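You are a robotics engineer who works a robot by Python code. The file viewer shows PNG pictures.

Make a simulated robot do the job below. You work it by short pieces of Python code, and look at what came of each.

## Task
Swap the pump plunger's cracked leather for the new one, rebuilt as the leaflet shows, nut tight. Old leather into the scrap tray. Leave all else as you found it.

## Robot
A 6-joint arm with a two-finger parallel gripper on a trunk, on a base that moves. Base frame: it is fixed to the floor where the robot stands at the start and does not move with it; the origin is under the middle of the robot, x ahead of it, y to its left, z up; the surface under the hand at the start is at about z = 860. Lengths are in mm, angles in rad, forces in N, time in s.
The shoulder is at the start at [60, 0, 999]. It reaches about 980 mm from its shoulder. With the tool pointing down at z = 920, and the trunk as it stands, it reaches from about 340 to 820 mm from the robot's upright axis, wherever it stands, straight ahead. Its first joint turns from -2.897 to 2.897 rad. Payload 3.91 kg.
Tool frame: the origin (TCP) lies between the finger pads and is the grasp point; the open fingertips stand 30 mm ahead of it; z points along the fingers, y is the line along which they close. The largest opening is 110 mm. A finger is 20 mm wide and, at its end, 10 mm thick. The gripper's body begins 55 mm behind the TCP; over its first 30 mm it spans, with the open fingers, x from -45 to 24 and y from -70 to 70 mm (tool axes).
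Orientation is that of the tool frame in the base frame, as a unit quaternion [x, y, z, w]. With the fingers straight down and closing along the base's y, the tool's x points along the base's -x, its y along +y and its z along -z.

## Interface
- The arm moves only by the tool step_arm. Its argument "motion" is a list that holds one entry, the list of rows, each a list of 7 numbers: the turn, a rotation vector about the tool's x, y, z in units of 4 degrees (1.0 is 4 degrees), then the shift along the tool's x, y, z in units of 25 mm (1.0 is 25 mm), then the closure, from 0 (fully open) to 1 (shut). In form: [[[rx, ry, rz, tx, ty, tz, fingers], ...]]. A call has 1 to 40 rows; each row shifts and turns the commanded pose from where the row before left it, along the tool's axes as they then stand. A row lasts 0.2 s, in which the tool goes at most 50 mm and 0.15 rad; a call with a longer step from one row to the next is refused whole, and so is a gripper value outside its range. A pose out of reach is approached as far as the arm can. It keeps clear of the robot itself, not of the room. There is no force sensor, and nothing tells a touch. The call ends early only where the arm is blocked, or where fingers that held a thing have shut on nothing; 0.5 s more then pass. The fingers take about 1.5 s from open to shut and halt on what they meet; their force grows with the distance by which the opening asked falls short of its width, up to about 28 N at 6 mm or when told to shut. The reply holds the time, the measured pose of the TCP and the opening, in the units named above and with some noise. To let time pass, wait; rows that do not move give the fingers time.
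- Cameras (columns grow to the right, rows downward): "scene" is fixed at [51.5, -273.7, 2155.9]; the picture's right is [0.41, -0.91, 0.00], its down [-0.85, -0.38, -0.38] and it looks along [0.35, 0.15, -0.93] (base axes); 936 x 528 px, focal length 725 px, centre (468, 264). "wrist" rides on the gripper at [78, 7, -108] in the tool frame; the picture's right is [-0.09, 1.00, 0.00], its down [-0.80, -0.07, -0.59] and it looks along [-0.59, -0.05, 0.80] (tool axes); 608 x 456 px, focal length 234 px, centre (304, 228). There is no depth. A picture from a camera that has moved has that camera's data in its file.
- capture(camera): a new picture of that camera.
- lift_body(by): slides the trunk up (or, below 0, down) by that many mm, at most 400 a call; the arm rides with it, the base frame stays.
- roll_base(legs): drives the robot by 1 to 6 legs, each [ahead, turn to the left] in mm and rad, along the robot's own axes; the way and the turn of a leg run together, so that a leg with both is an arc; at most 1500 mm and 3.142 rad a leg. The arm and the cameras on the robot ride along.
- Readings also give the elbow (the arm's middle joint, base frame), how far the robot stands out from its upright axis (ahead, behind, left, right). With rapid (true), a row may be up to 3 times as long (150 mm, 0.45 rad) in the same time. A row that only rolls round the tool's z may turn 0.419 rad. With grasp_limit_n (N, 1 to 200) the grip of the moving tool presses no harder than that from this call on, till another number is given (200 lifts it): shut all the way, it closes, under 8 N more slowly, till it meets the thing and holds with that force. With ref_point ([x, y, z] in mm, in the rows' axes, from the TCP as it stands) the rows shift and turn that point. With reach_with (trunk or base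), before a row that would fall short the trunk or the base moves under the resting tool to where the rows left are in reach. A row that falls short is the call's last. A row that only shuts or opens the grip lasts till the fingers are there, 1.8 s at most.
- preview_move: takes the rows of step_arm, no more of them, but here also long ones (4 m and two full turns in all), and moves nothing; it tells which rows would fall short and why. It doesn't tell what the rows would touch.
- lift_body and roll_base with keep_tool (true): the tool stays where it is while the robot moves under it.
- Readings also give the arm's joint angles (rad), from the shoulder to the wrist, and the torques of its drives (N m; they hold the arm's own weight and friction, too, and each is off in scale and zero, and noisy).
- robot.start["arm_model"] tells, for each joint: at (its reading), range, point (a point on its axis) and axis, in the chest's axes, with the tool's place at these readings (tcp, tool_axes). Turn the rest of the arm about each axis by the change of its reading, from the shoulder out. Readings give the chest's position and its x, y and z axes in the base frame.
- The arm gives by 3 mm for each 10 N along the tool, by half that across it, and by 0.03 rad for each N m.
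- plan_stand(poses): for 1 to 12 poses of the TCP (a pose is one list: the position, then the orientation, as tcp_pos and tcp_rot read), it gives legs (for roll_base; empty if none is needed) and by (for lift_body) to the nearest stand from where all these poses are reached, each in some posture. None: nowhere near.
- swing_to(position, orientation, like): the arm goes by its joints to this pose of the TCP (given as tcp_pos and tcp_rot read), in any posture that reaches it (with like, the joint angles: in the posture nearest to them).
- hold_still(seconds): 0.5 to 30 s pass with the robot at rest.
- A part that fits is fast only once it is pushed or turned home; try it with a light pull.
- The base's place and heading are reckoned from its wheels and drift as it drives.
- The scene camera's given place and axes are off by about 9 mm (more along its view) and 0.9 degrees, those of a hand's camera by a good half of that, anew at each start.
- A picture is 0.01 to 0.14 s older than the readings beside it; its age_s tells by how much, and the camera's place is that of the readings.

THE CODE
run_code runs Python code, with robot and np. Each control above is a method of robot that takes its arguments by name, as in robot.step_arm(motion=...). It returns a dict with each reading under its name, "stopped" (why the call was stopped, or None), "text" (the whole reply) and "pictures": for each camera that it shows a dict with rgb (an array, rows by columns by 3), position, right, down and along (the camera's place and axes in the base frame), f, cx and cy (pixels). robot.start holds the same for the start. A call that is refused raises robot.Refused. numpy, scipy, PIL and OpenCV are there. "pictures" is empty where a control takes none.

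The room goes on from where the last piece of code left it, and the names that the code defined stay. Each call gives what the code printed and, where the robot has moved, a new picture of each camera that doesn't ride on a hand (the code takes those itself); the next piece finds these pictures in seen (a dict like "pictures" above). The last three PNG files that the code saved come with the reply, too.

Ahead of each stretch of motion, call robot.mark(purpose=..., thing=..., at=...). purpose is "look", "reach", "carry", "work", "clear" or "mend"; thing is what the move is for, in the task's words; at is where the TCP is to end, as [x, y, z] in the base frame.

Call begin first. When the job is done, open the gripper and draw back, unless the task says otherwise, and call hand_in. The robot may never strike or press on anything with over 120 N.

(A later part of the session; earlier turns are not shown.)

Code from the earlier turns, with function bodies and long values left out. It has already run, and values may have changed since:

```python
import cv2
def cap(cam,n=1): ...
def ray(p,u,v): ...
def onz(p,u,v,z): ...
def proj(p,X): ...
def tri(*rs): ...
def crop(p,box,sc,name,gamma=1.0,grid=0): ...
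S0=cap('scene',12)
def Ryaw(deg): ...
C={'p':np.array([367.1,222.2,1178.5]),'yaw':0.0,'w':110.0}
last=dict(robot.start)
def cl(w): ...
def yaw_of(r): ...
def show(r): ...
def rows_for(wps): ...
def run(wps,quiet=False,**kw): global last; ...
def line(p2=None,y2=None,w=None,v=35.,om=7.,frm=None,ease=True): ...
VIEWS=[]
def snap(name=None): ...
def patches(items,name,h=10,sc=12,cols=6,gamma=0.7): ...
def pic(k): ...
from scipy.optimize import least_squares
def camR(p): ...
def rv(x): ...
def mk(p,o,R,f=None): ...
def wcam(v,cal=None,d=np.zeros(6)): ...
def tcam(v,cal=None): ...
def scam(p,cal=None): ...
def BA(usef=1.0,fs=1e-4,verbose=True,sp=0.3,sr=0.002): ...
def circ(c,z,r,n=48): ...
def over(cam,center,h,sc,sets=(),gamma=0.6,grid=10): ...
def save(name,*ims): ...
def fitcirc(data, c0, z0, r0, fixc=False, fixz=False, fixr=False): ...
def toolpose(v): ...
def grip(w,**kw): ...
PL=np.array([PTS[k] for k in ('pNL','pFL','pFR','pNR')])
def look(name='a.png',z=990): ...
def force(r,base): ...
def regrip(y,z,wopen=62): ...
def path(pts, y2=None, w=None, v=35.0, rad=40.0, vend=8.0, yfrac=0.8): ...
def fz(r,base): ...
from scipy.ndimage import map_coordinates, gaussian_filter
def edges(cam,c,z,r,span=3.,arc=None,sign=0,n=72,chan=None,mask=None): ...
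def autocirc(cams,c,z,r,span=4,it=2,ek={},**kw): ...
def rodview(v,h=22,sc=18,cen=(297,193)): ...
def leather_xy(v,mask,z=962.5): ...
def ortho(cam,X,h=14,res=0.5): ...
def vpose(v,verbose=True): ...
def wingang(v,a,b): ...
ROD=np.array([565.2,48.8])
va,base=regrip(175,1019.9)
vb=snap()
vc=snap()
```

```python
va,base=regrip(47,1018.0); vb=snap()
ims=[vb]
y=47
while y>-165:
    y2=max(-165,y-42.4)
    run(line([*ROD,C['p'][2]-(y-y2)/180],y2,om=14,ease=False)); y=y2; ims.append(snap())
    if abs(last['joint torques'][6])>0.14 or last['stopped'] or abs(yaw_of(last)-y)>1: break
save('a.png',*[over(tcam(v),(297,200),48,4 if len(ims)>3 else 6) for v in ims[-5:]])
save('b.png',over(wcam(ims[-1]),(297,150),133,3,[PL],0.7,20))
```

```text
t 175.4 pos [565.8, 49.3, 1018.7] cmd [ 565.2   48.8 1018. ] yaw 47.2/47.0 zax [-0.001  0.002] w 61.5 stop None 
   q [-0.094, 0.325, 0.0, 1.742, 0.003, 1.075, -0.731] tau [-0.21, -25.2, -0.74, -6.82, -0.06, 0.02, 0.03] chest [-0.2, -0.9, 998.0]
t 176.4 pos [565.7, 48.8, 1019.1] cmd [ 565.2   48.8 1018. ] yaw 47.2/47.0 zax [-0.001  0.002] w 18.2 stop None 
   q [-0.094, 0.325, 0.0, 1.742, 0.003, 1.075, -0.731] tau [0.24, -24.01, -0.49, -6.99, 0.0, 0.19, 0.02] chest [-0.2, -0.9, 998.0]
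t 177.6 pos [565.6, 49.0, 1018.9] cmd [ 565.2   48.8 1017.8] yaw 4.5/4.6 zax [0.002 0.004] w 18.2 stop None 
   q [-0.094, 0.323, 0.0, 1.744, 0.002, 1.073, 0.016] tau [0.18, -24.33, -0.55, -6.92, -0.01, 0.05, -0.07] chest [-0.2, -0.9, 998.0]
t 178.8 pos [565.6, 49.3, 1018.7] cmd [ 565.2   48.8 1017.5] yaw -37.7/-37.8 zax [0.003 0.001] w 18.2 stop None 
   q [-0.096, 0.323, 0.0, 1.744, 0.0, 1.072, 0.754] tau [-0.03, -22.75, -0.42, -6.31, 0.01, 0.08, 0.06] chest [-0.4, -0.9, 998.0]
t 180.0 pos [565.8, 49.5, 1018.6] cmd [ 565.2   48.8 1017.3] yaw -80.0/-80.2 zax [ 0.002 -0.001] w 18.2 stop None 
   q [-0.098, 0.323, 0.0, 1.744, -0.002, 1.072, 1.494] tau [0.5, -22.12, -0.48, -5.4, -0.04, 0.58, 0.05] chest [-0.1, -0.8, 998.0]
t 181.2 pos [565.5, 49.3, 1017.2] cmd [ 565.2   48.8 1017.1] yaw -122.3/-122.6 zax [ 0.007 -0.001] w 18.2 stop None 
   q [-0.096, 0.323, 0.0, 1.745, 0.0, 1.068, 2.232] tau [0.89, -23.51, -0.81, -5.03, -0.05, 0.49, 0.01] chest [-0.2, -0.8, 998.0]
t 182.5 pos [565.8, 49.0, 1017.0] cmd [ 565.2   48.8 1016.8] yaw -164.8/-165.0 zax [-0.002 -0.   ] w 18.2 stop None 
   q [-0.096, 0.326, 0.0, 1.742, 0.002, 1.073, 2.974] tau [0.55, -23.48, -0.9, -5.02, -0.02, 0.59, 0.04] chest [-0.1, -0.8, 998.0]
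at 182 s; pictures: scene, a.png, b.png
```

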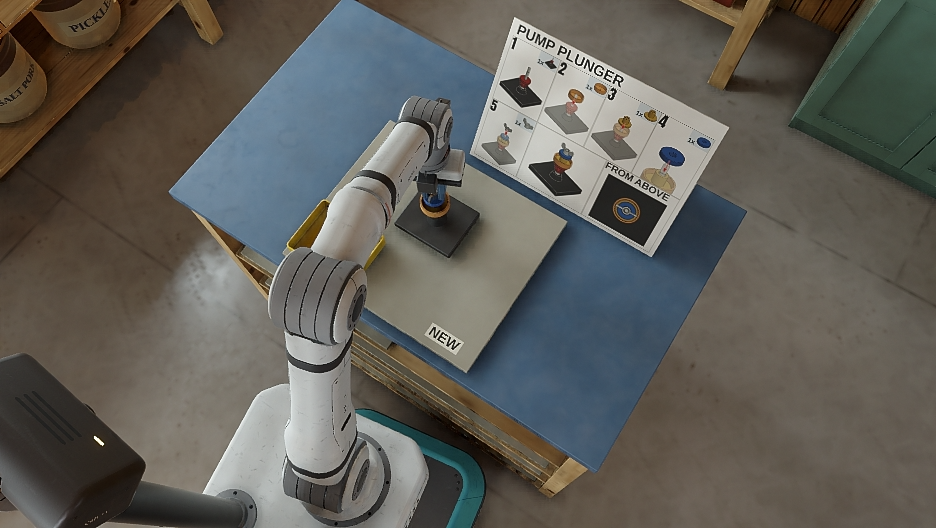

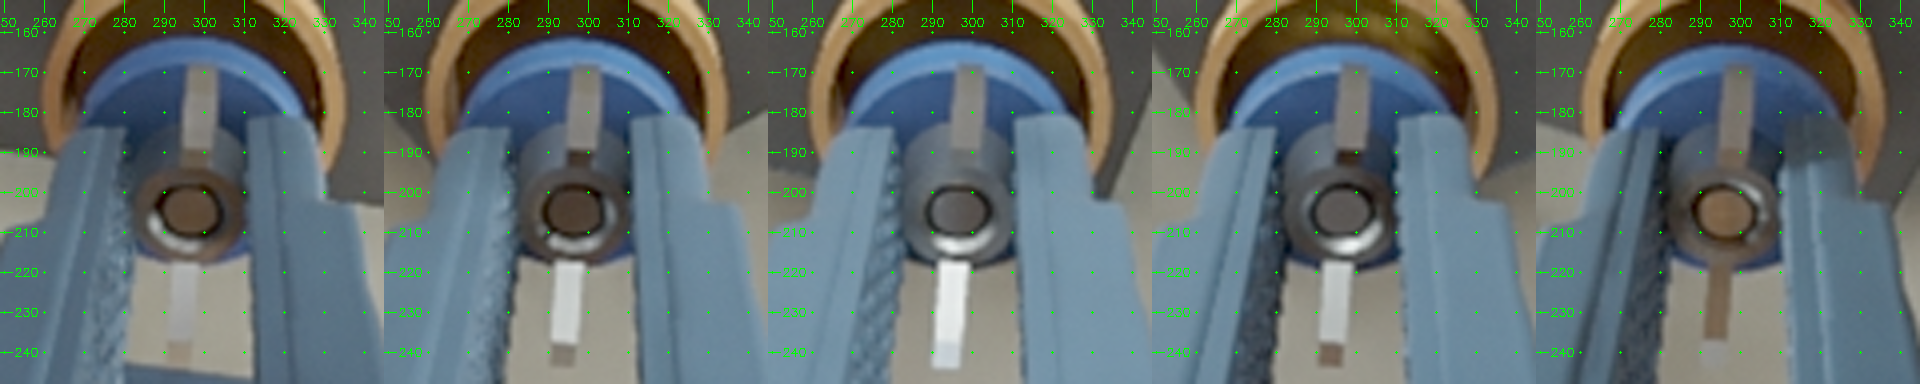

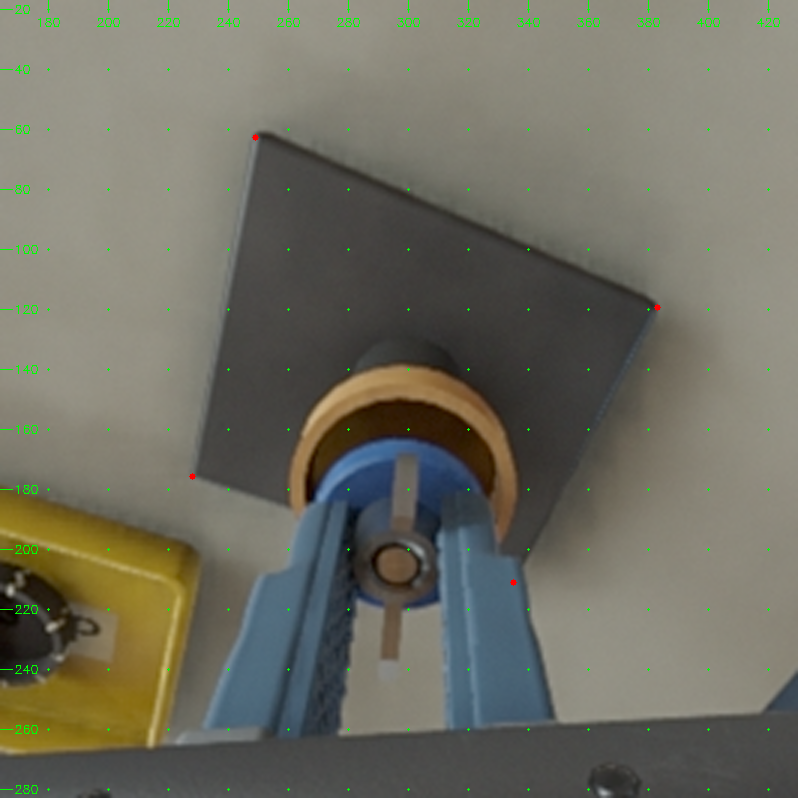

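```python
ROD=np.array([565.4,48.9])
va,base=regrip(8,1017.2); vb=snap()
ims=[vb]
y=8
while y>-165:
    y2=max(-165,y-28)
    run(line([*ROD,C['p'][2]-(y-y2)/240],y2,om=10,ease=False)); y=y2; ims.append(snap())
    if abs(last['joint torques'][6])>0.14 or last['stopped'] or abs(yaw_of(last)-y)>1: break
save('a.png',*[over(tcam(v),(297,200),48,4 if len(ims)>3 else 6) for v in ims[-5:]])
save('b.png',over(tcam(ims[-1]),(297,200),48,8),over(wcam(ims[-1]),(297,150),133,3,[PL],0.7,20))
```

```text
t 185.6 pos [564.6, 48.3, 1015.1] cmd [ 565.4   48.9 1017.2] yaw 8.1/8.0 zax [-0.002  0.004] w 61.6 stop None 
   q [-0.094, 0.326, 0.0, 1.745, 0.003, 1.068, -0.049] tau [0.09, -24.12, -0.68, -6.79, -0.01, 0.04, 0.05] chest [-0.2, -0.9, 998.0]
t 186.8 pos [565.1, 46.7, 1015.7] cmd [ 565.4   48.9 1017.2] yaw 7.9/8.0 zax [0.002 0.   ] w 35.9 stop None 
   q [-0.096, 0.326, 0.0, 1.745, 0.0, 1.07, -0.042] tau [-1.64, -24.9, -0.77, -6.57, 0.32, 0.18, -0.07] chest [-0.1, -1.1, 998.0]
t 187.9 pos [564.6, 46.8, 1015.7] cmd [ 565.4   48.9 1017.1] yaw -19.8/-20.0 zax [-0.    -0.002] w 35.9 stop None 
   q [-0.096, 0.326, 0.0, 1.747, -0.002, 1.07, 0.443] tau [0.34, -24.66, -0.62, -7.02, -0.08, 0.13, 0.09] chest [-0.0, -0.8, 998.0]
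t 189.1 pos [564.7, 48.2, 1017.3] cmd [ 565.4   48.9 1017. ] yaw -48.0/-48.0 zax [-0.002  0.001] w 18.3 stop None 
   q [-0.096, 0.326, 0.0, 1.744, 0.0, 1.073, 0.934] tau [0.46, -21.99, -0.68, -5.8, 0.12, -0.08, 0.0] chest [-0.3, -0.8, 998.0]
t 190.1 pos [564.7, 48.2, 1017.2] cmd [ 565.4   48.9 1016.8] yaw -75.0/-76.0 zax [0.001 0.002] w 18.4 stop None 
   q [-0.096, 0.326, 0.0, 1.742, 0.0, 1.073, 1.405] tau [0.65, -21.89, -0.36, -5.87, 0.41, 0.15, 0.38] chest [-0.4, -0.9, 998.0]
at 190 s; pictures: scene, a.png, b.png
```

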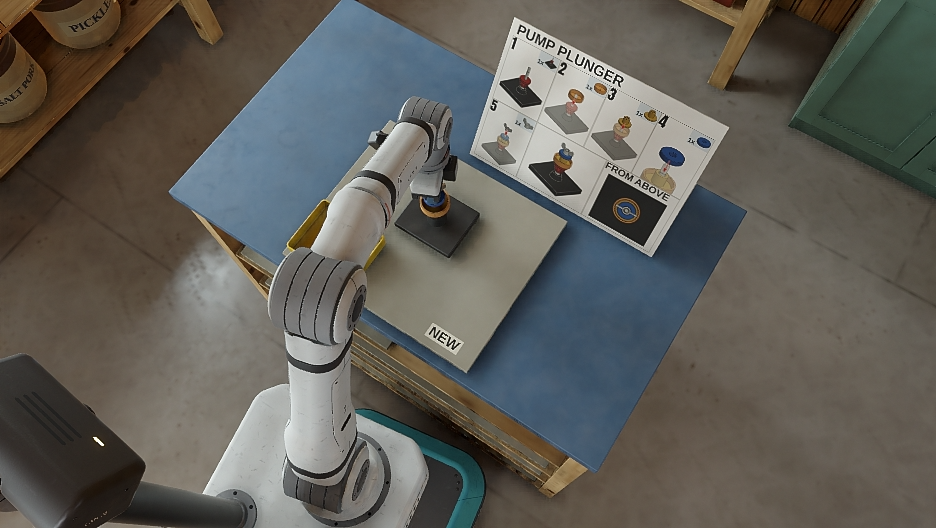

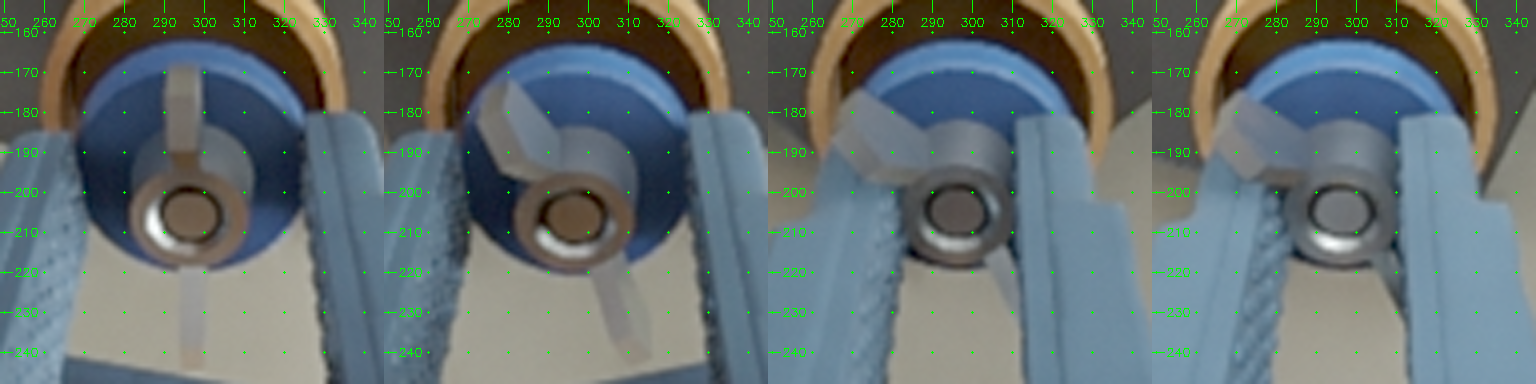

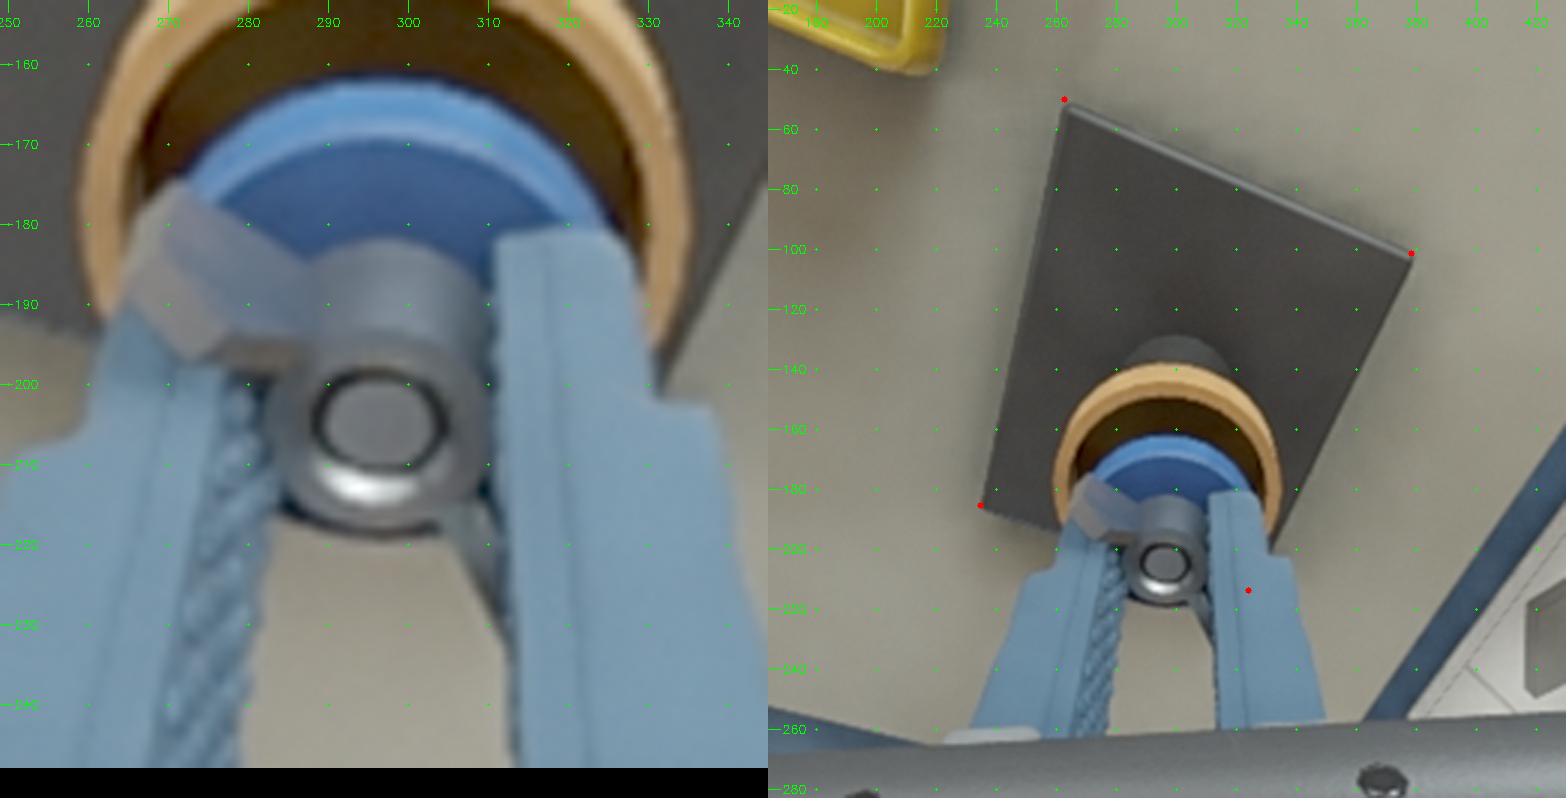

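```python
t0=ims[-1]
run(line([*ROD,1017.6],-80,om=2,ease=False)); t1=snap()
save('a.png',*[over(tcam(v),(297,200),48,6) for v in (t0,t1)],over(wcam(t1),(297,150),133,2.2,[PL],0.7,20))
```

```text
t 191.2 pos [564.7, 48.2, 1017.2] cmd [ 565.4   48.9 1017.6] yaw -79.3/-80.0 zax [ 0.002 -0.001] w 18.5 stop None 
   q [-0.096, 0.326, 0.0, 1.742, 0.0, 1.073, 1.48] tau [0.67, -21.66, -0.56, -5.58, 0.2, -0.01, 0.44] chest [-0.4, -0.9, 998.0]
at 192 s; pictures: scene, a.png
```

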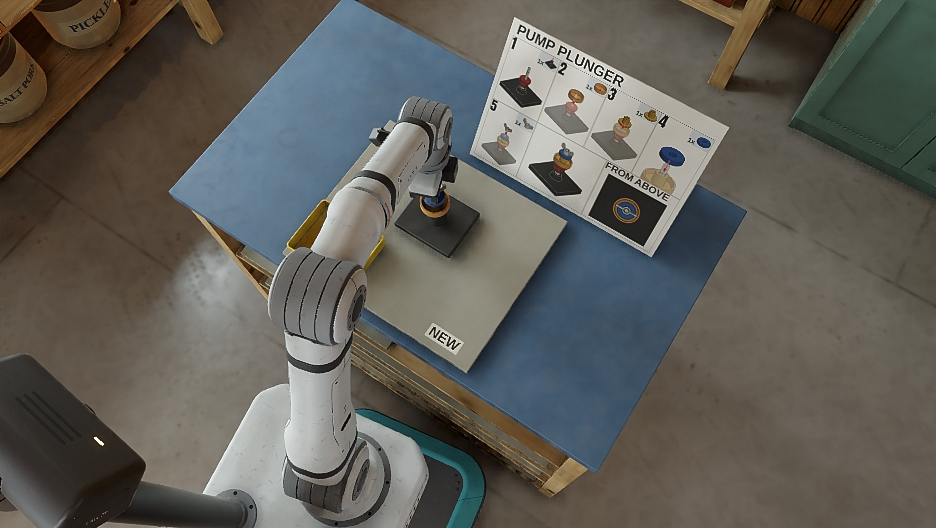

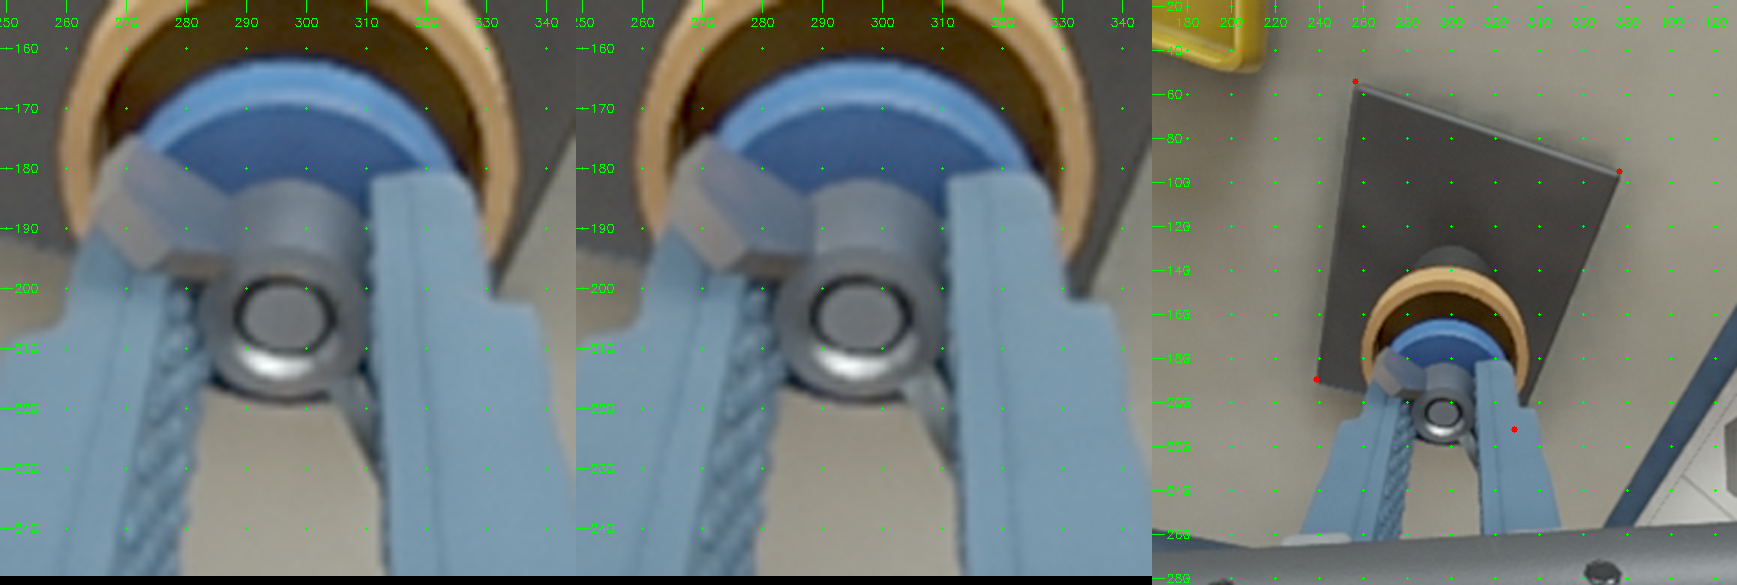

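```python
def plate_rot():
    s=cap('scene'); A=np.log(S0['rgb'][205:265,390:485,0]+10).astype(np.float32); B=np.log(s['rgb'][205:265,390:485,0]+10).astype(np.float32)
    m=np.ones(A.shape,np.uint8); m[:25,22:66]=0
    cc,W=cv2.findTransformECC(A,B,np.eye(2,3,dtype=np.float32),cv2.MOTION_EUCLIDEAN,(3,100,1e-6),m,3)
    return np.degrees(np.arctan2(W[1,0],W[0,0]))
print('plate',plate_rot())
ims=[t1]
for i in range(3):
    run(line(None,C['yaw']-6,om=3,ease=False)); ims.append(snap()); pr=plate_rot(); print('plate',round(pr,2))
    if last['joint torques'][6]>0.75 or last['grip_width']>19.5 or abs(pr)>1 or last['stopped']: break
save('a.png',*[over(tcam(v),(297,200),48,5) for v in ims])
```

```text
plate -0.39768484
t 193.0 pos [564.7, 48.2, 1017.2] cmd [ 565.4   48.9 1017.6] yaw -85.1/-86.0 zax [-0.001 -0.001] w 18.8 stop None 
   q [-0.096, 0.326, 0.0, 1.742, 0.0, 1.073, 1.58] tau [0.95, -20.42, -0.65, -4.67, 0.33, -0.07, 0.51] chest [-0.6, -0.9, 998.1]
plate -0.36
t 194.2 pos [564.7, 48.2, 1017.2] cmd [ 565.4   48.9 1017.6] yaw -90.3/-92.0 zax [0.001 0.001] w 18.9 stop None 
   q [-0.096, 0.325, 0.0, 1.744, 0.0, 1.073, 1.672] tau [0.75, -24.89, -0.68, -7.8, 0.61, 0.69, 0.54] chest [-0.1, -0.9, 998.0]
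plate -0.23
t 195.0 pos [564.6, 48.1, 1017.2] cmd [ 565.4   48.9 1017.6] yaw -96.3/-98.0 zax [0.001 0.001] w 19.0 stop None 
   q [-0.096, 0.325, 0.0, 1.744, 0.0, 1.073, 1.778] tau [0.19, -24.63, -0.58, -7.34, 0.17, -0.34, 0.74] chest [-0.1, -0.9, 998.0]
plate 0.22
at 195 s; pictures: scene, a.png
```

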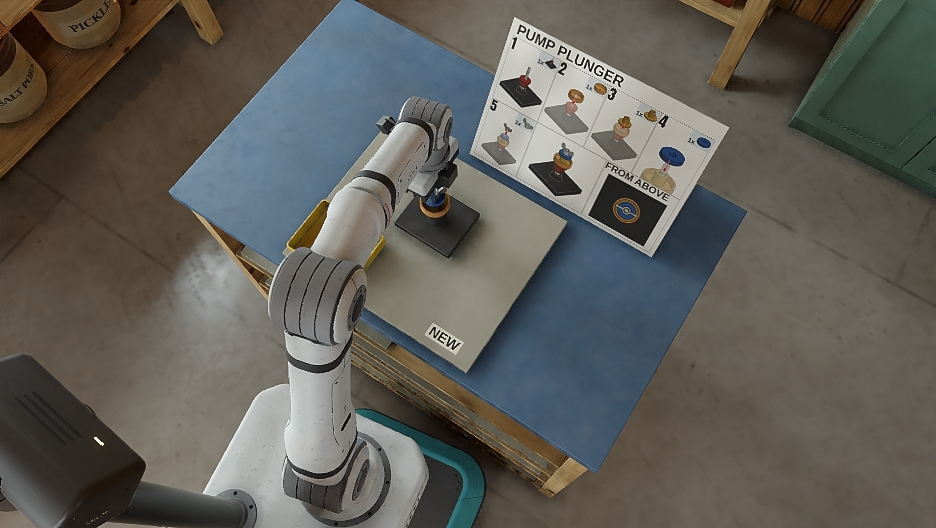

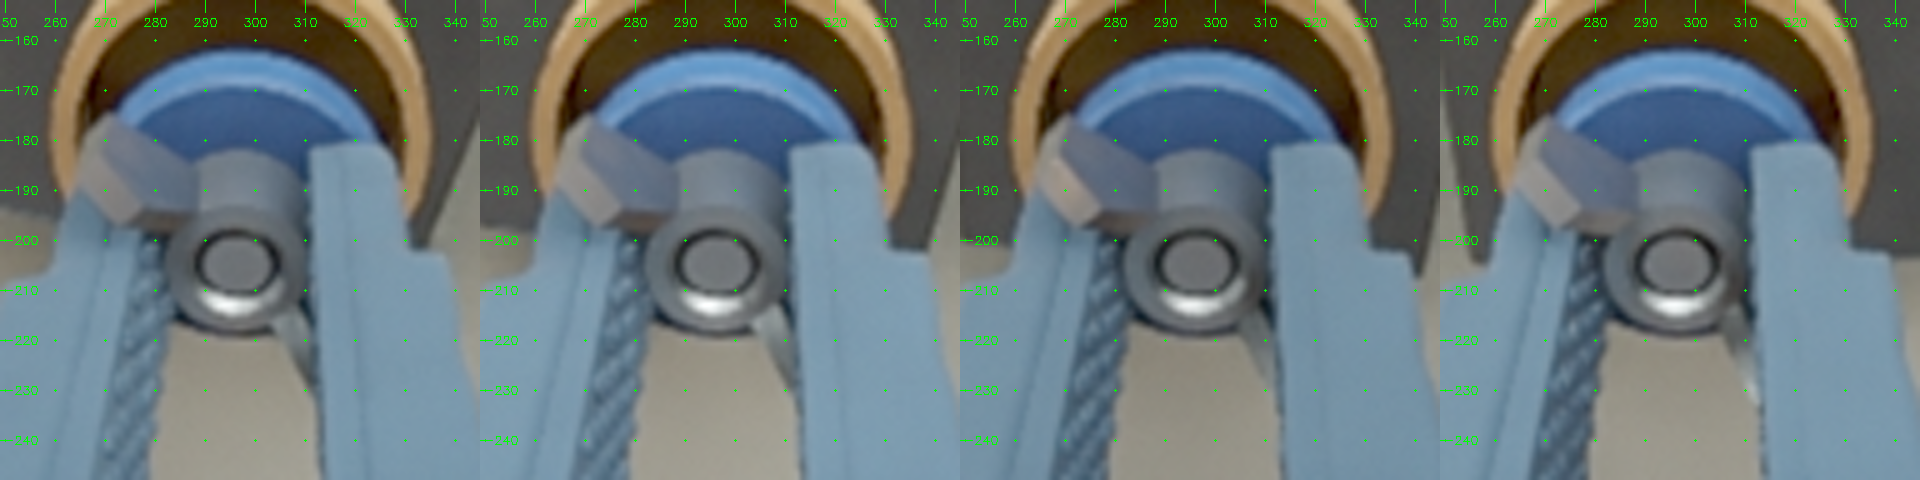

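```python
s=cap('scene')
save('a.png',over(scam(S0),(437,220),50,8,[PL],0.7),over(scam(s),(437,220),50,8,[PL],0.7))
def edge_angle(cam,A,B,z):
    out=[]
    for t in np.linspace(0.1,0.9,25):
        X=A+(B-A)*t; n=np.cross((B-A)/np.linalg.norm(B-A),[0,0,1]); ss=np.arange(-5,5,0.1)
        P=proj(cam,X+ss[:,None]*n); pr=map_coordinates(np.log(cam['rgb'][...,0]+10),[P[:,1]-.5,P[:,0]-.5],order=1)
        g=np.abs(gaussian_filter(pr,8,order=1,mode='nearest')); out.append((t*np.linalg.norm(B-A),ss[np.argmax(g)]))
    from scipy.stats import theilslopes
    out=np.array(out); return round(float(-np.degrees(theilslopes(out[:,1],out[:,0])[0])),2)
for c in [scam(S0),scam(s)]+[wcam(v) for v in [VIEWS[4]]+ims]:
    print(edge_angle(c,PL[0],PL[3],0),edge_angle(c,PL[3],PL[2],0) if c['f']>500 else edge_angle(c,PL[1],PL[2],0))
```

```text
-0.11 -0.0
1.1 -0.0
0.27 -0.23
0.15 -0.23
-0.0 -0.27
-0.2 -0.6
-0.27 -0.71
at 195 s; pictures: a.png
```

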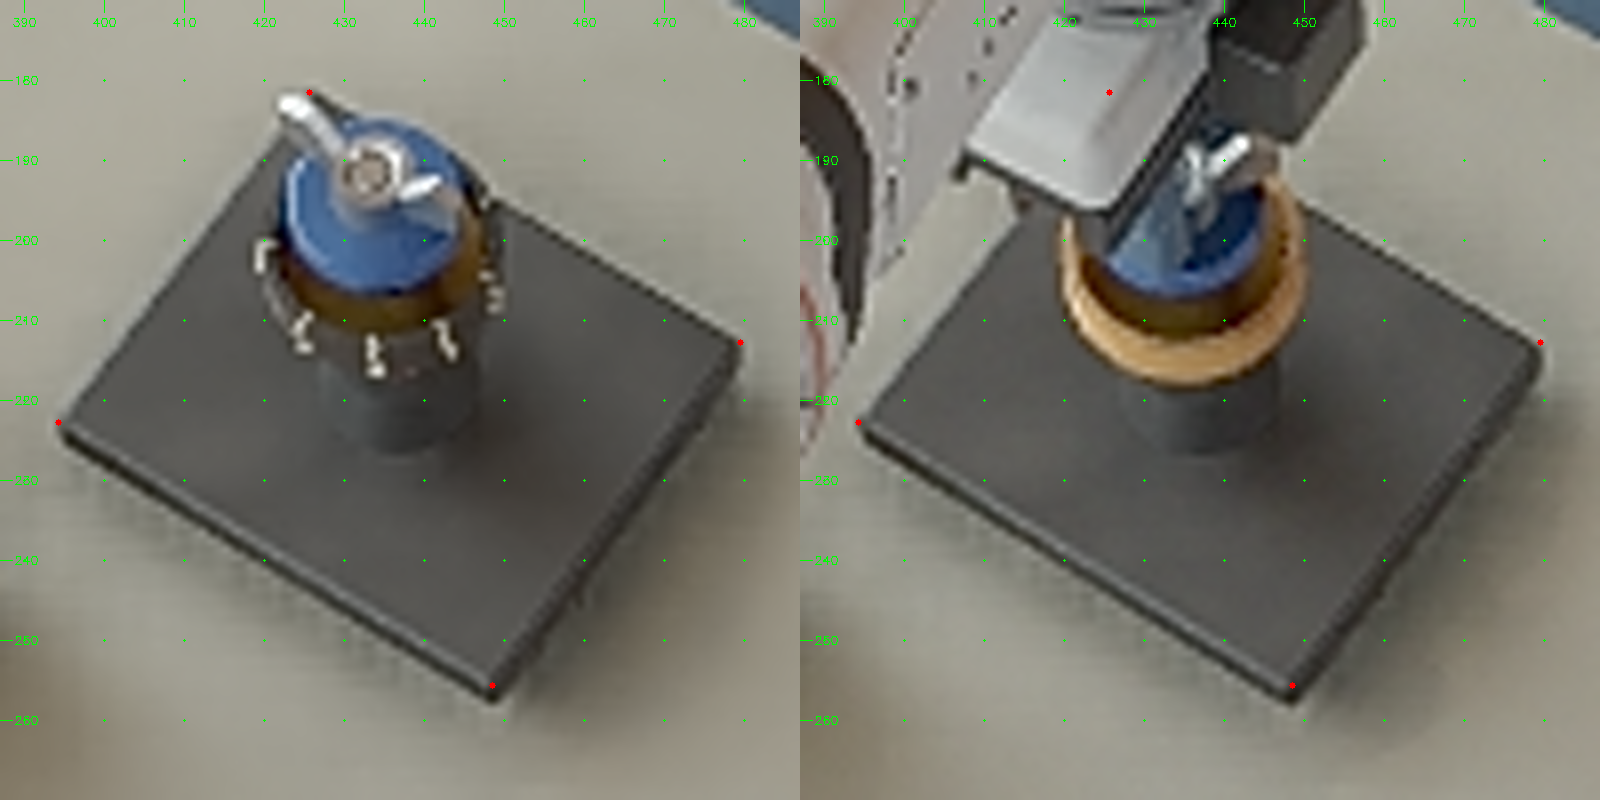

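```python
def yawv(v): return np.degrees(np.arctan2(-v['R'][0,1],v['R'][1,1]))
sel=[i for i,v in enumerate(VIEWS) if abs(v['tcp'][2]-1017.5)<2.2 and np.hypot(*(v['tcp'][:2]-ROD))<3 and -130<yawv(v)<-15 and (i<12 or i>70)]
ref=VIEWS[5]
yy,xx=np.mgrid[185:225,277:317]+0.5
def lk(v,mask):
    A=np.sqrt(gaussian_filter(ref['rgb'].mean(2),0.5))[185:225,277:317][mask]; Bi=np.sqrt(gaussian_filter(v['rgb'].mean(2),0.5))[175:235,267:327]
    def res(p): return p[2]*map_coordinates(Bi,[yy[mask]-.5+p[1]-175,xx[mask]-.5+p[0]-267],order=3)+p[3]-A
    s=min((least_squares(res,[0,d,1,0],loss='soft_l1',f_scale=0.3) for d in (0,1,2)),key=lambda s:s.cost); return s.x[:2]
r1=np.hypot((xx-296.5),(yy-203.3)*1.17); r2=np.hypot((xx-296.5),(yy-204.2)*1.17)
for i in sel:
    v=VIEWS[i]; a=lk(v,(r1>4.5)&(r1<7.3)); b=lk(v,(r2>8.3)&(r2<13))
    print(i,round(yawv(v)),v['w'],'rod',a.round(2),'nut',b.round(2),'nut-rod',(b-a).round(2))
save('a.png',over(tcam(ref),(296.5,204),20,20,grid=5),over(tcam(ims[-1]),(296.5,205),20,20,grid=5))
```

```text
4 -100 36.0 rod [0.2  0.07] nut [ 0.27 -0.25] nut-rod [ 0.07 -0.32]
5 -101 18.8 rod [0. 0.] nut [0. 0.] nut-rod [0. 0.]
6 -50 18.8 rod [-0.63 -0.04] nut [-1.5   0.17] nut-rod [-0.87  0.21]
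9 -23 61.8 rod [-0.14  0.52] nut [0.67 0.3 ] nut-rod [ 0.81 -0.22]
10 -23 17.8 rod [-0.51 -0.34] nut [-0.5   0.41] nut-rod [0.01 0.75]
95 -38 18.2 rod [-0.26  1.24] nut [0.88 1.18] nut-rod [ 1.14 -0.05]
96 -80 18.2 rod [-0.85  1.28] nut [0.08 1.4 ] nut-rod [0.93 0.12]
97 -122 18.2 rod [-0.32  1.28] nut [1.5  1.38] nut-rod [1.82 0.1 ]
101 -20 35.9 rod [-0.17  2.65] nut [-0.5  2.5] nut-rod [-0.33 -0.15]
102 -48 18.3 rod [-0.55  1.17] nut [-1.31  1.23] nut-rod [-0.77  0.06]
103 -75 18.4 rod [-0.65  1.12] nut [-1.1   1.31] nut-rod [-0.45  0.19]
104 -79 18.5 rod [-0.61  1.06] nut [-0.85  1.14] nut-rod [-0.24  0.07]
105 -85 18.8 rod [-0.65  1.11] nut [-0.57  1.05] nut-rod [ 0.08 -0.06]
106 -90 18.9 rod [-0.62  1.13] nut [-0.49  0.95] nut-rod [ 0.13 -0.18]
107 -96 19.0 rod [-0.63  1.1 ] nut [-0.16  0.98] nut-rod [ 0.47 -0.12]
at 195 s; pictures: a.png
```

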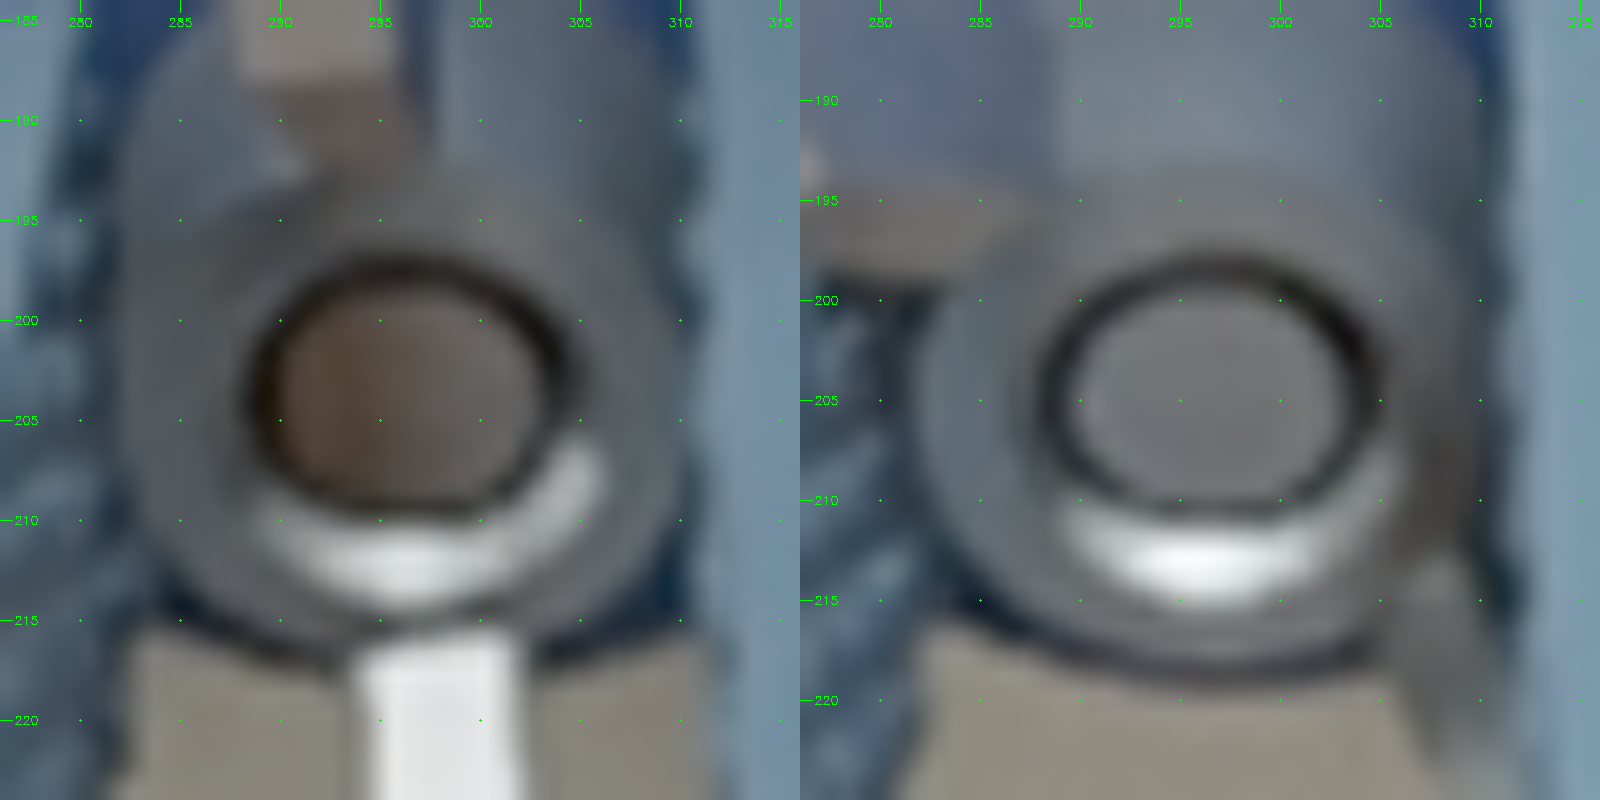

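```python
run(line(None,C['yaw']-6,om=3,ease=False)); ims.append(snap()); print('plate',round(plate_rot(),2))
c=wcam(ims[-1]); print(edge_angle(c,PL[0],PL[3],0),edge_angle(c,PL[1],PL[2],0))
save('a.png',*[over(tcam(v),(297,200),48,6) for v in ims[-2:]],over(c,(297,150),133,2.2,[PL],0.7,20))
```

```text
t 196.0 pos [564.5, 48.2, 1017.3] cmd [ 565.4   48.9 1017.6] yaw -102.1/-104.0 zax [0. 0.] w 19.0 stop None 
   q [-0.096, 0.326, 0.0, 1.744, 0.0, 1.073, 1.88] tau [0.53, -24.79, -0.9, -6.76, 0.31, -0.23, 1.02] chest [-0.3, -0.9, 998.0]
plate 4.98
-4.61 -5.52
at 196 s; pictures: scene, a.png
```

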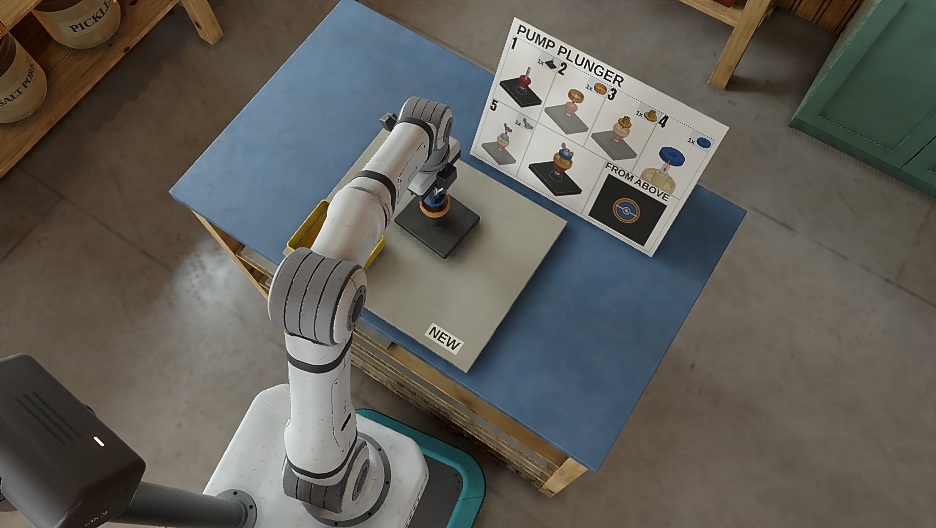

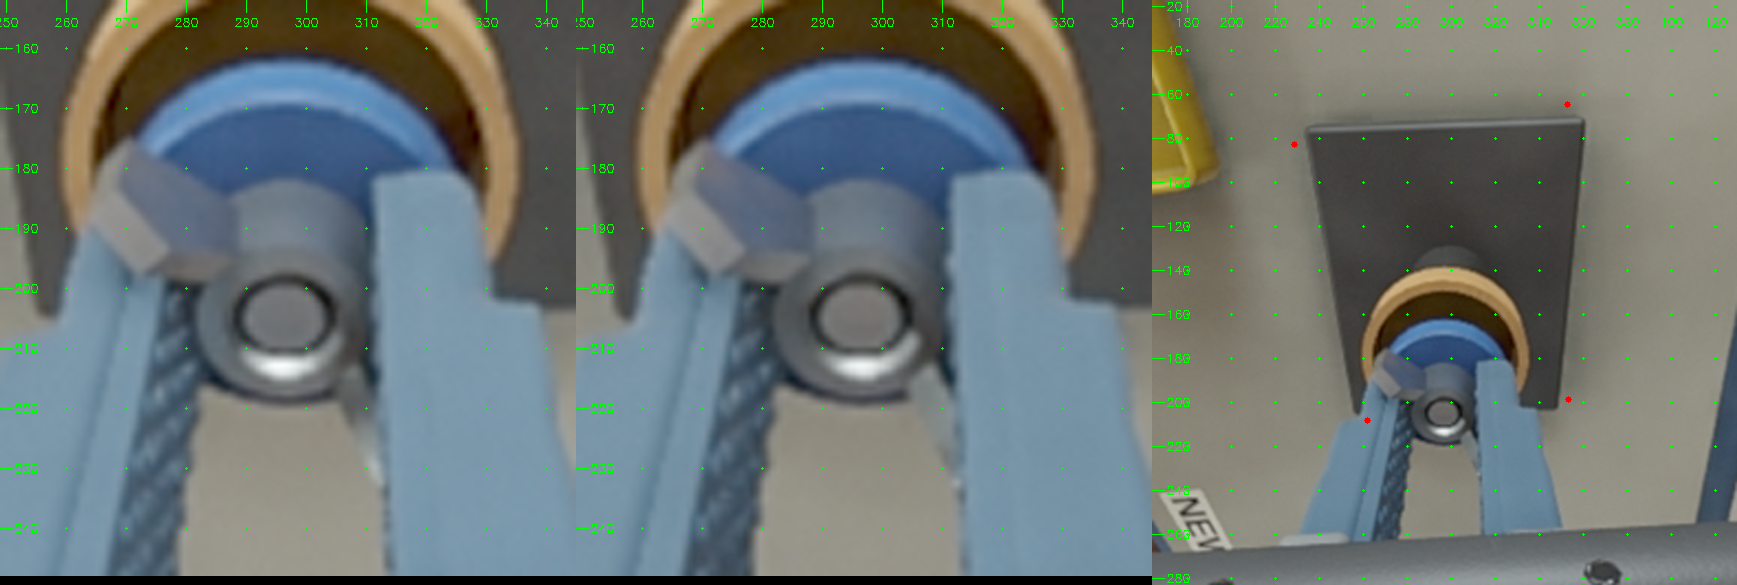

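```python
robot.mark(purpose='clear',thing='wing nut',at=[500,130,1140])
grip(62); va=snap()
wp=path([[*ROD,1090],[500,130,1140]],rad=35)
wp=[(p,y,62 if p[2]<1040 else 110) for p,y,w in wp]
run(wp); vb=snap('v.png'); s=cap('scene')
sets=[circ([564.3,48.3],984.5,19.5),circ([564.3,48.3],962.5,27.5)]
save('a.png',over(wcam(va),(297,195),55,6),over(wcam(vb),[*ROD,965],40,8,sets))
crop(s,(270,100,590,390),4,'b.png',0.8);
```

```text
t 196.9 pos [564.6, 48.3, 1017.0] cmd [ 565.4   48.9 1017.6] yaw -103.8/-104.0 zax [-0.003  0.   ] w 61.8 stop None 
   q [-0.096, 0.326, 0.0, 1.744, 0.0, 1.073, 1.909] tau [0.17, -25.15, -0.54, -7.08, -0.06, 0.08, 0.06] chest [-0.1, -0.9, 998.0]
t 199.0 pos [498.6, 128.8, 1139.5] cmd [ 500.  130. 1140.] yaw -103.8/-104.0 zax [-0.003  0.   ] w 109.9 stop None 
   q [-0.288, 0.129, 0.0, 1.667, 0.0, 1.347, 2.101] tau [0.72, -19.32, -0.52, -7.43, 0.05, 0.13, -0.04] chest [-0.2, -0.9, 998.0]
at 199 s; pictures: scene, v.png, a.png, b.png
```

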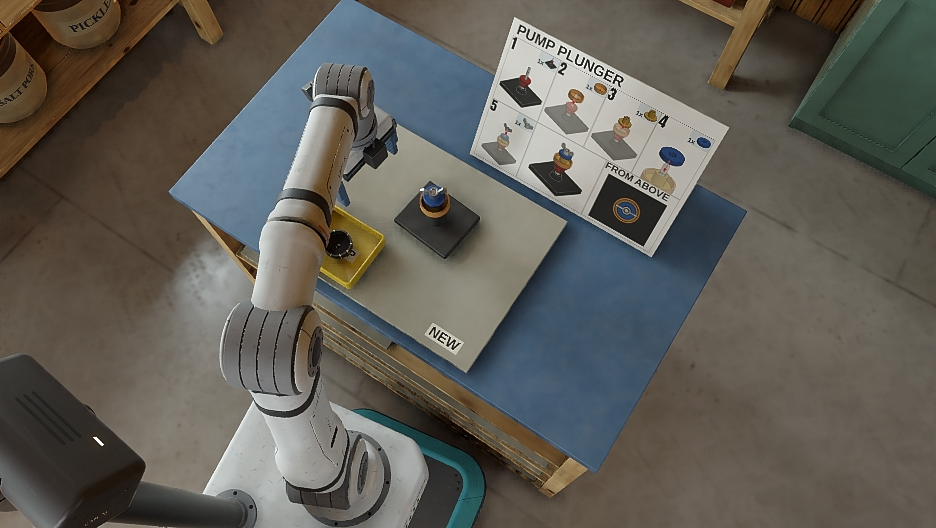

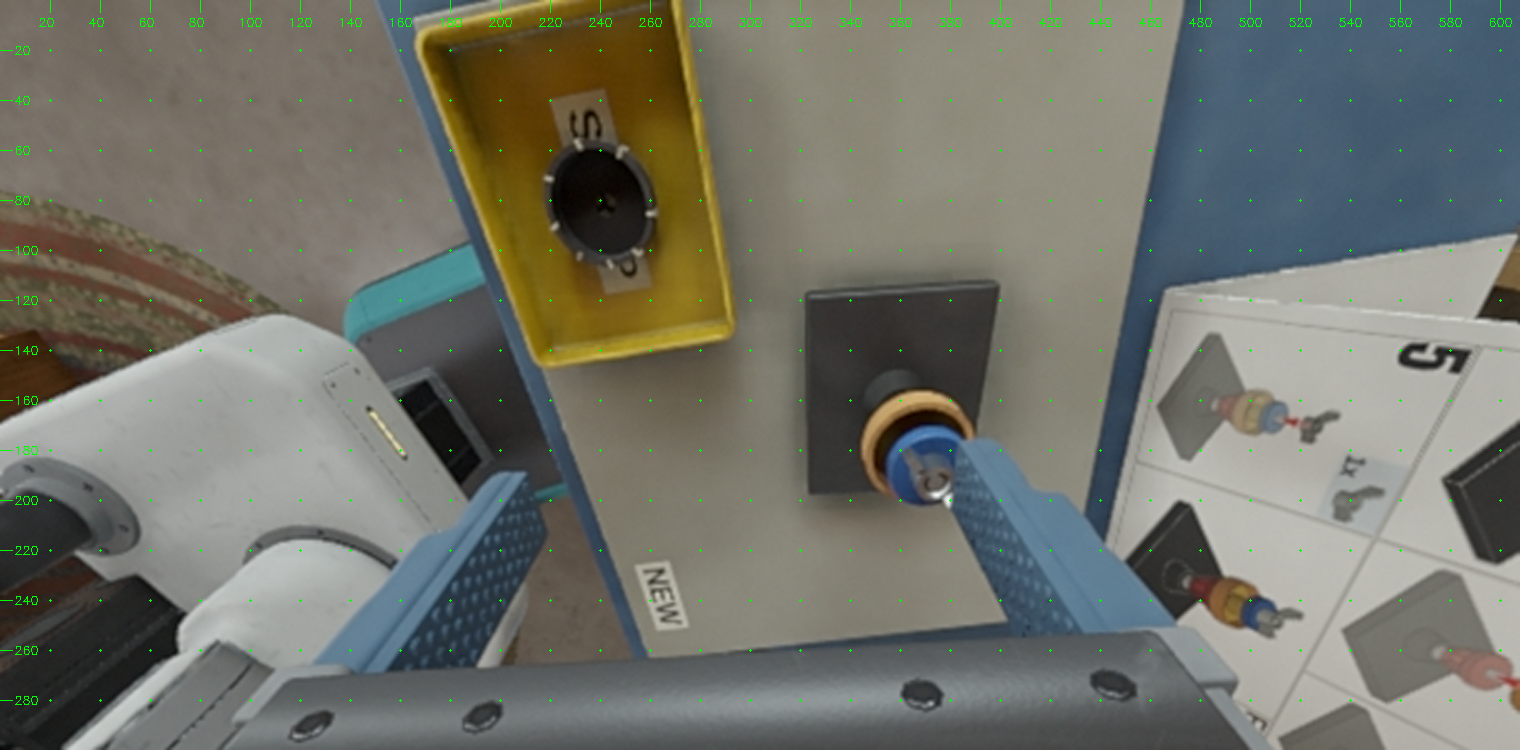

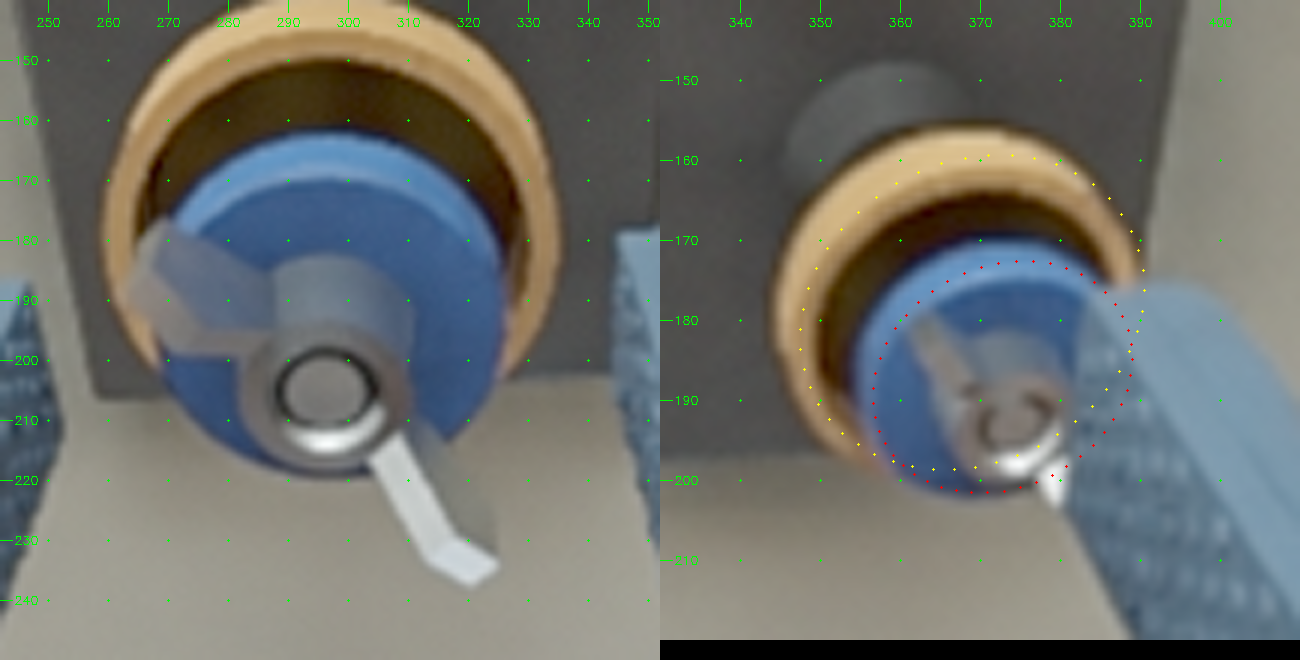

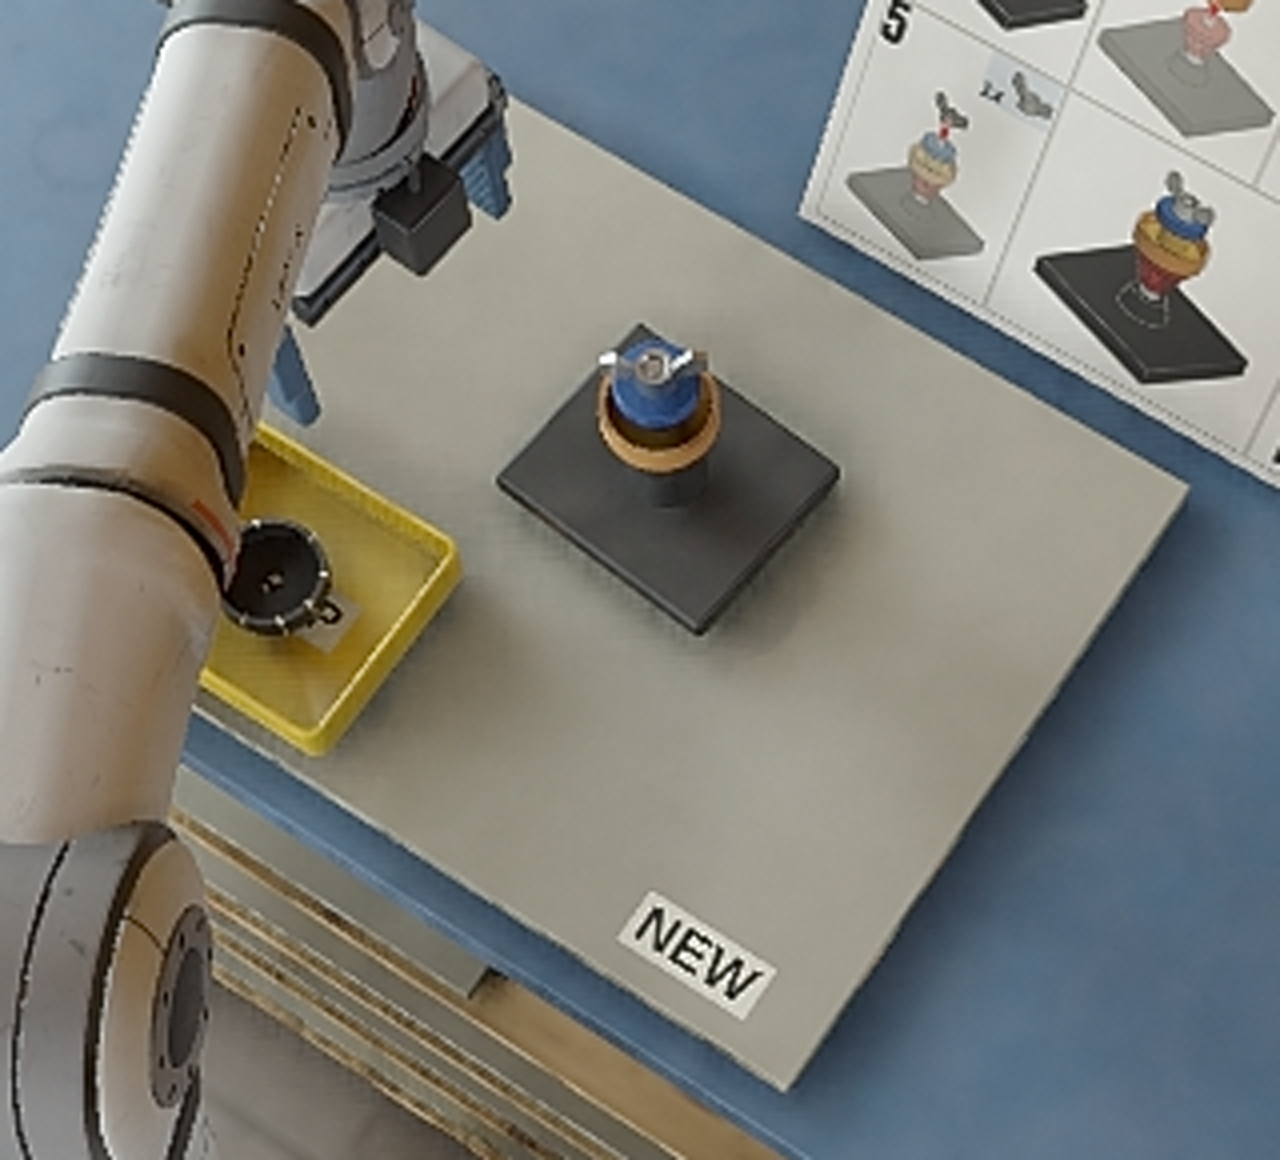

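Request:
hand_in()

```text
Handed in.
```

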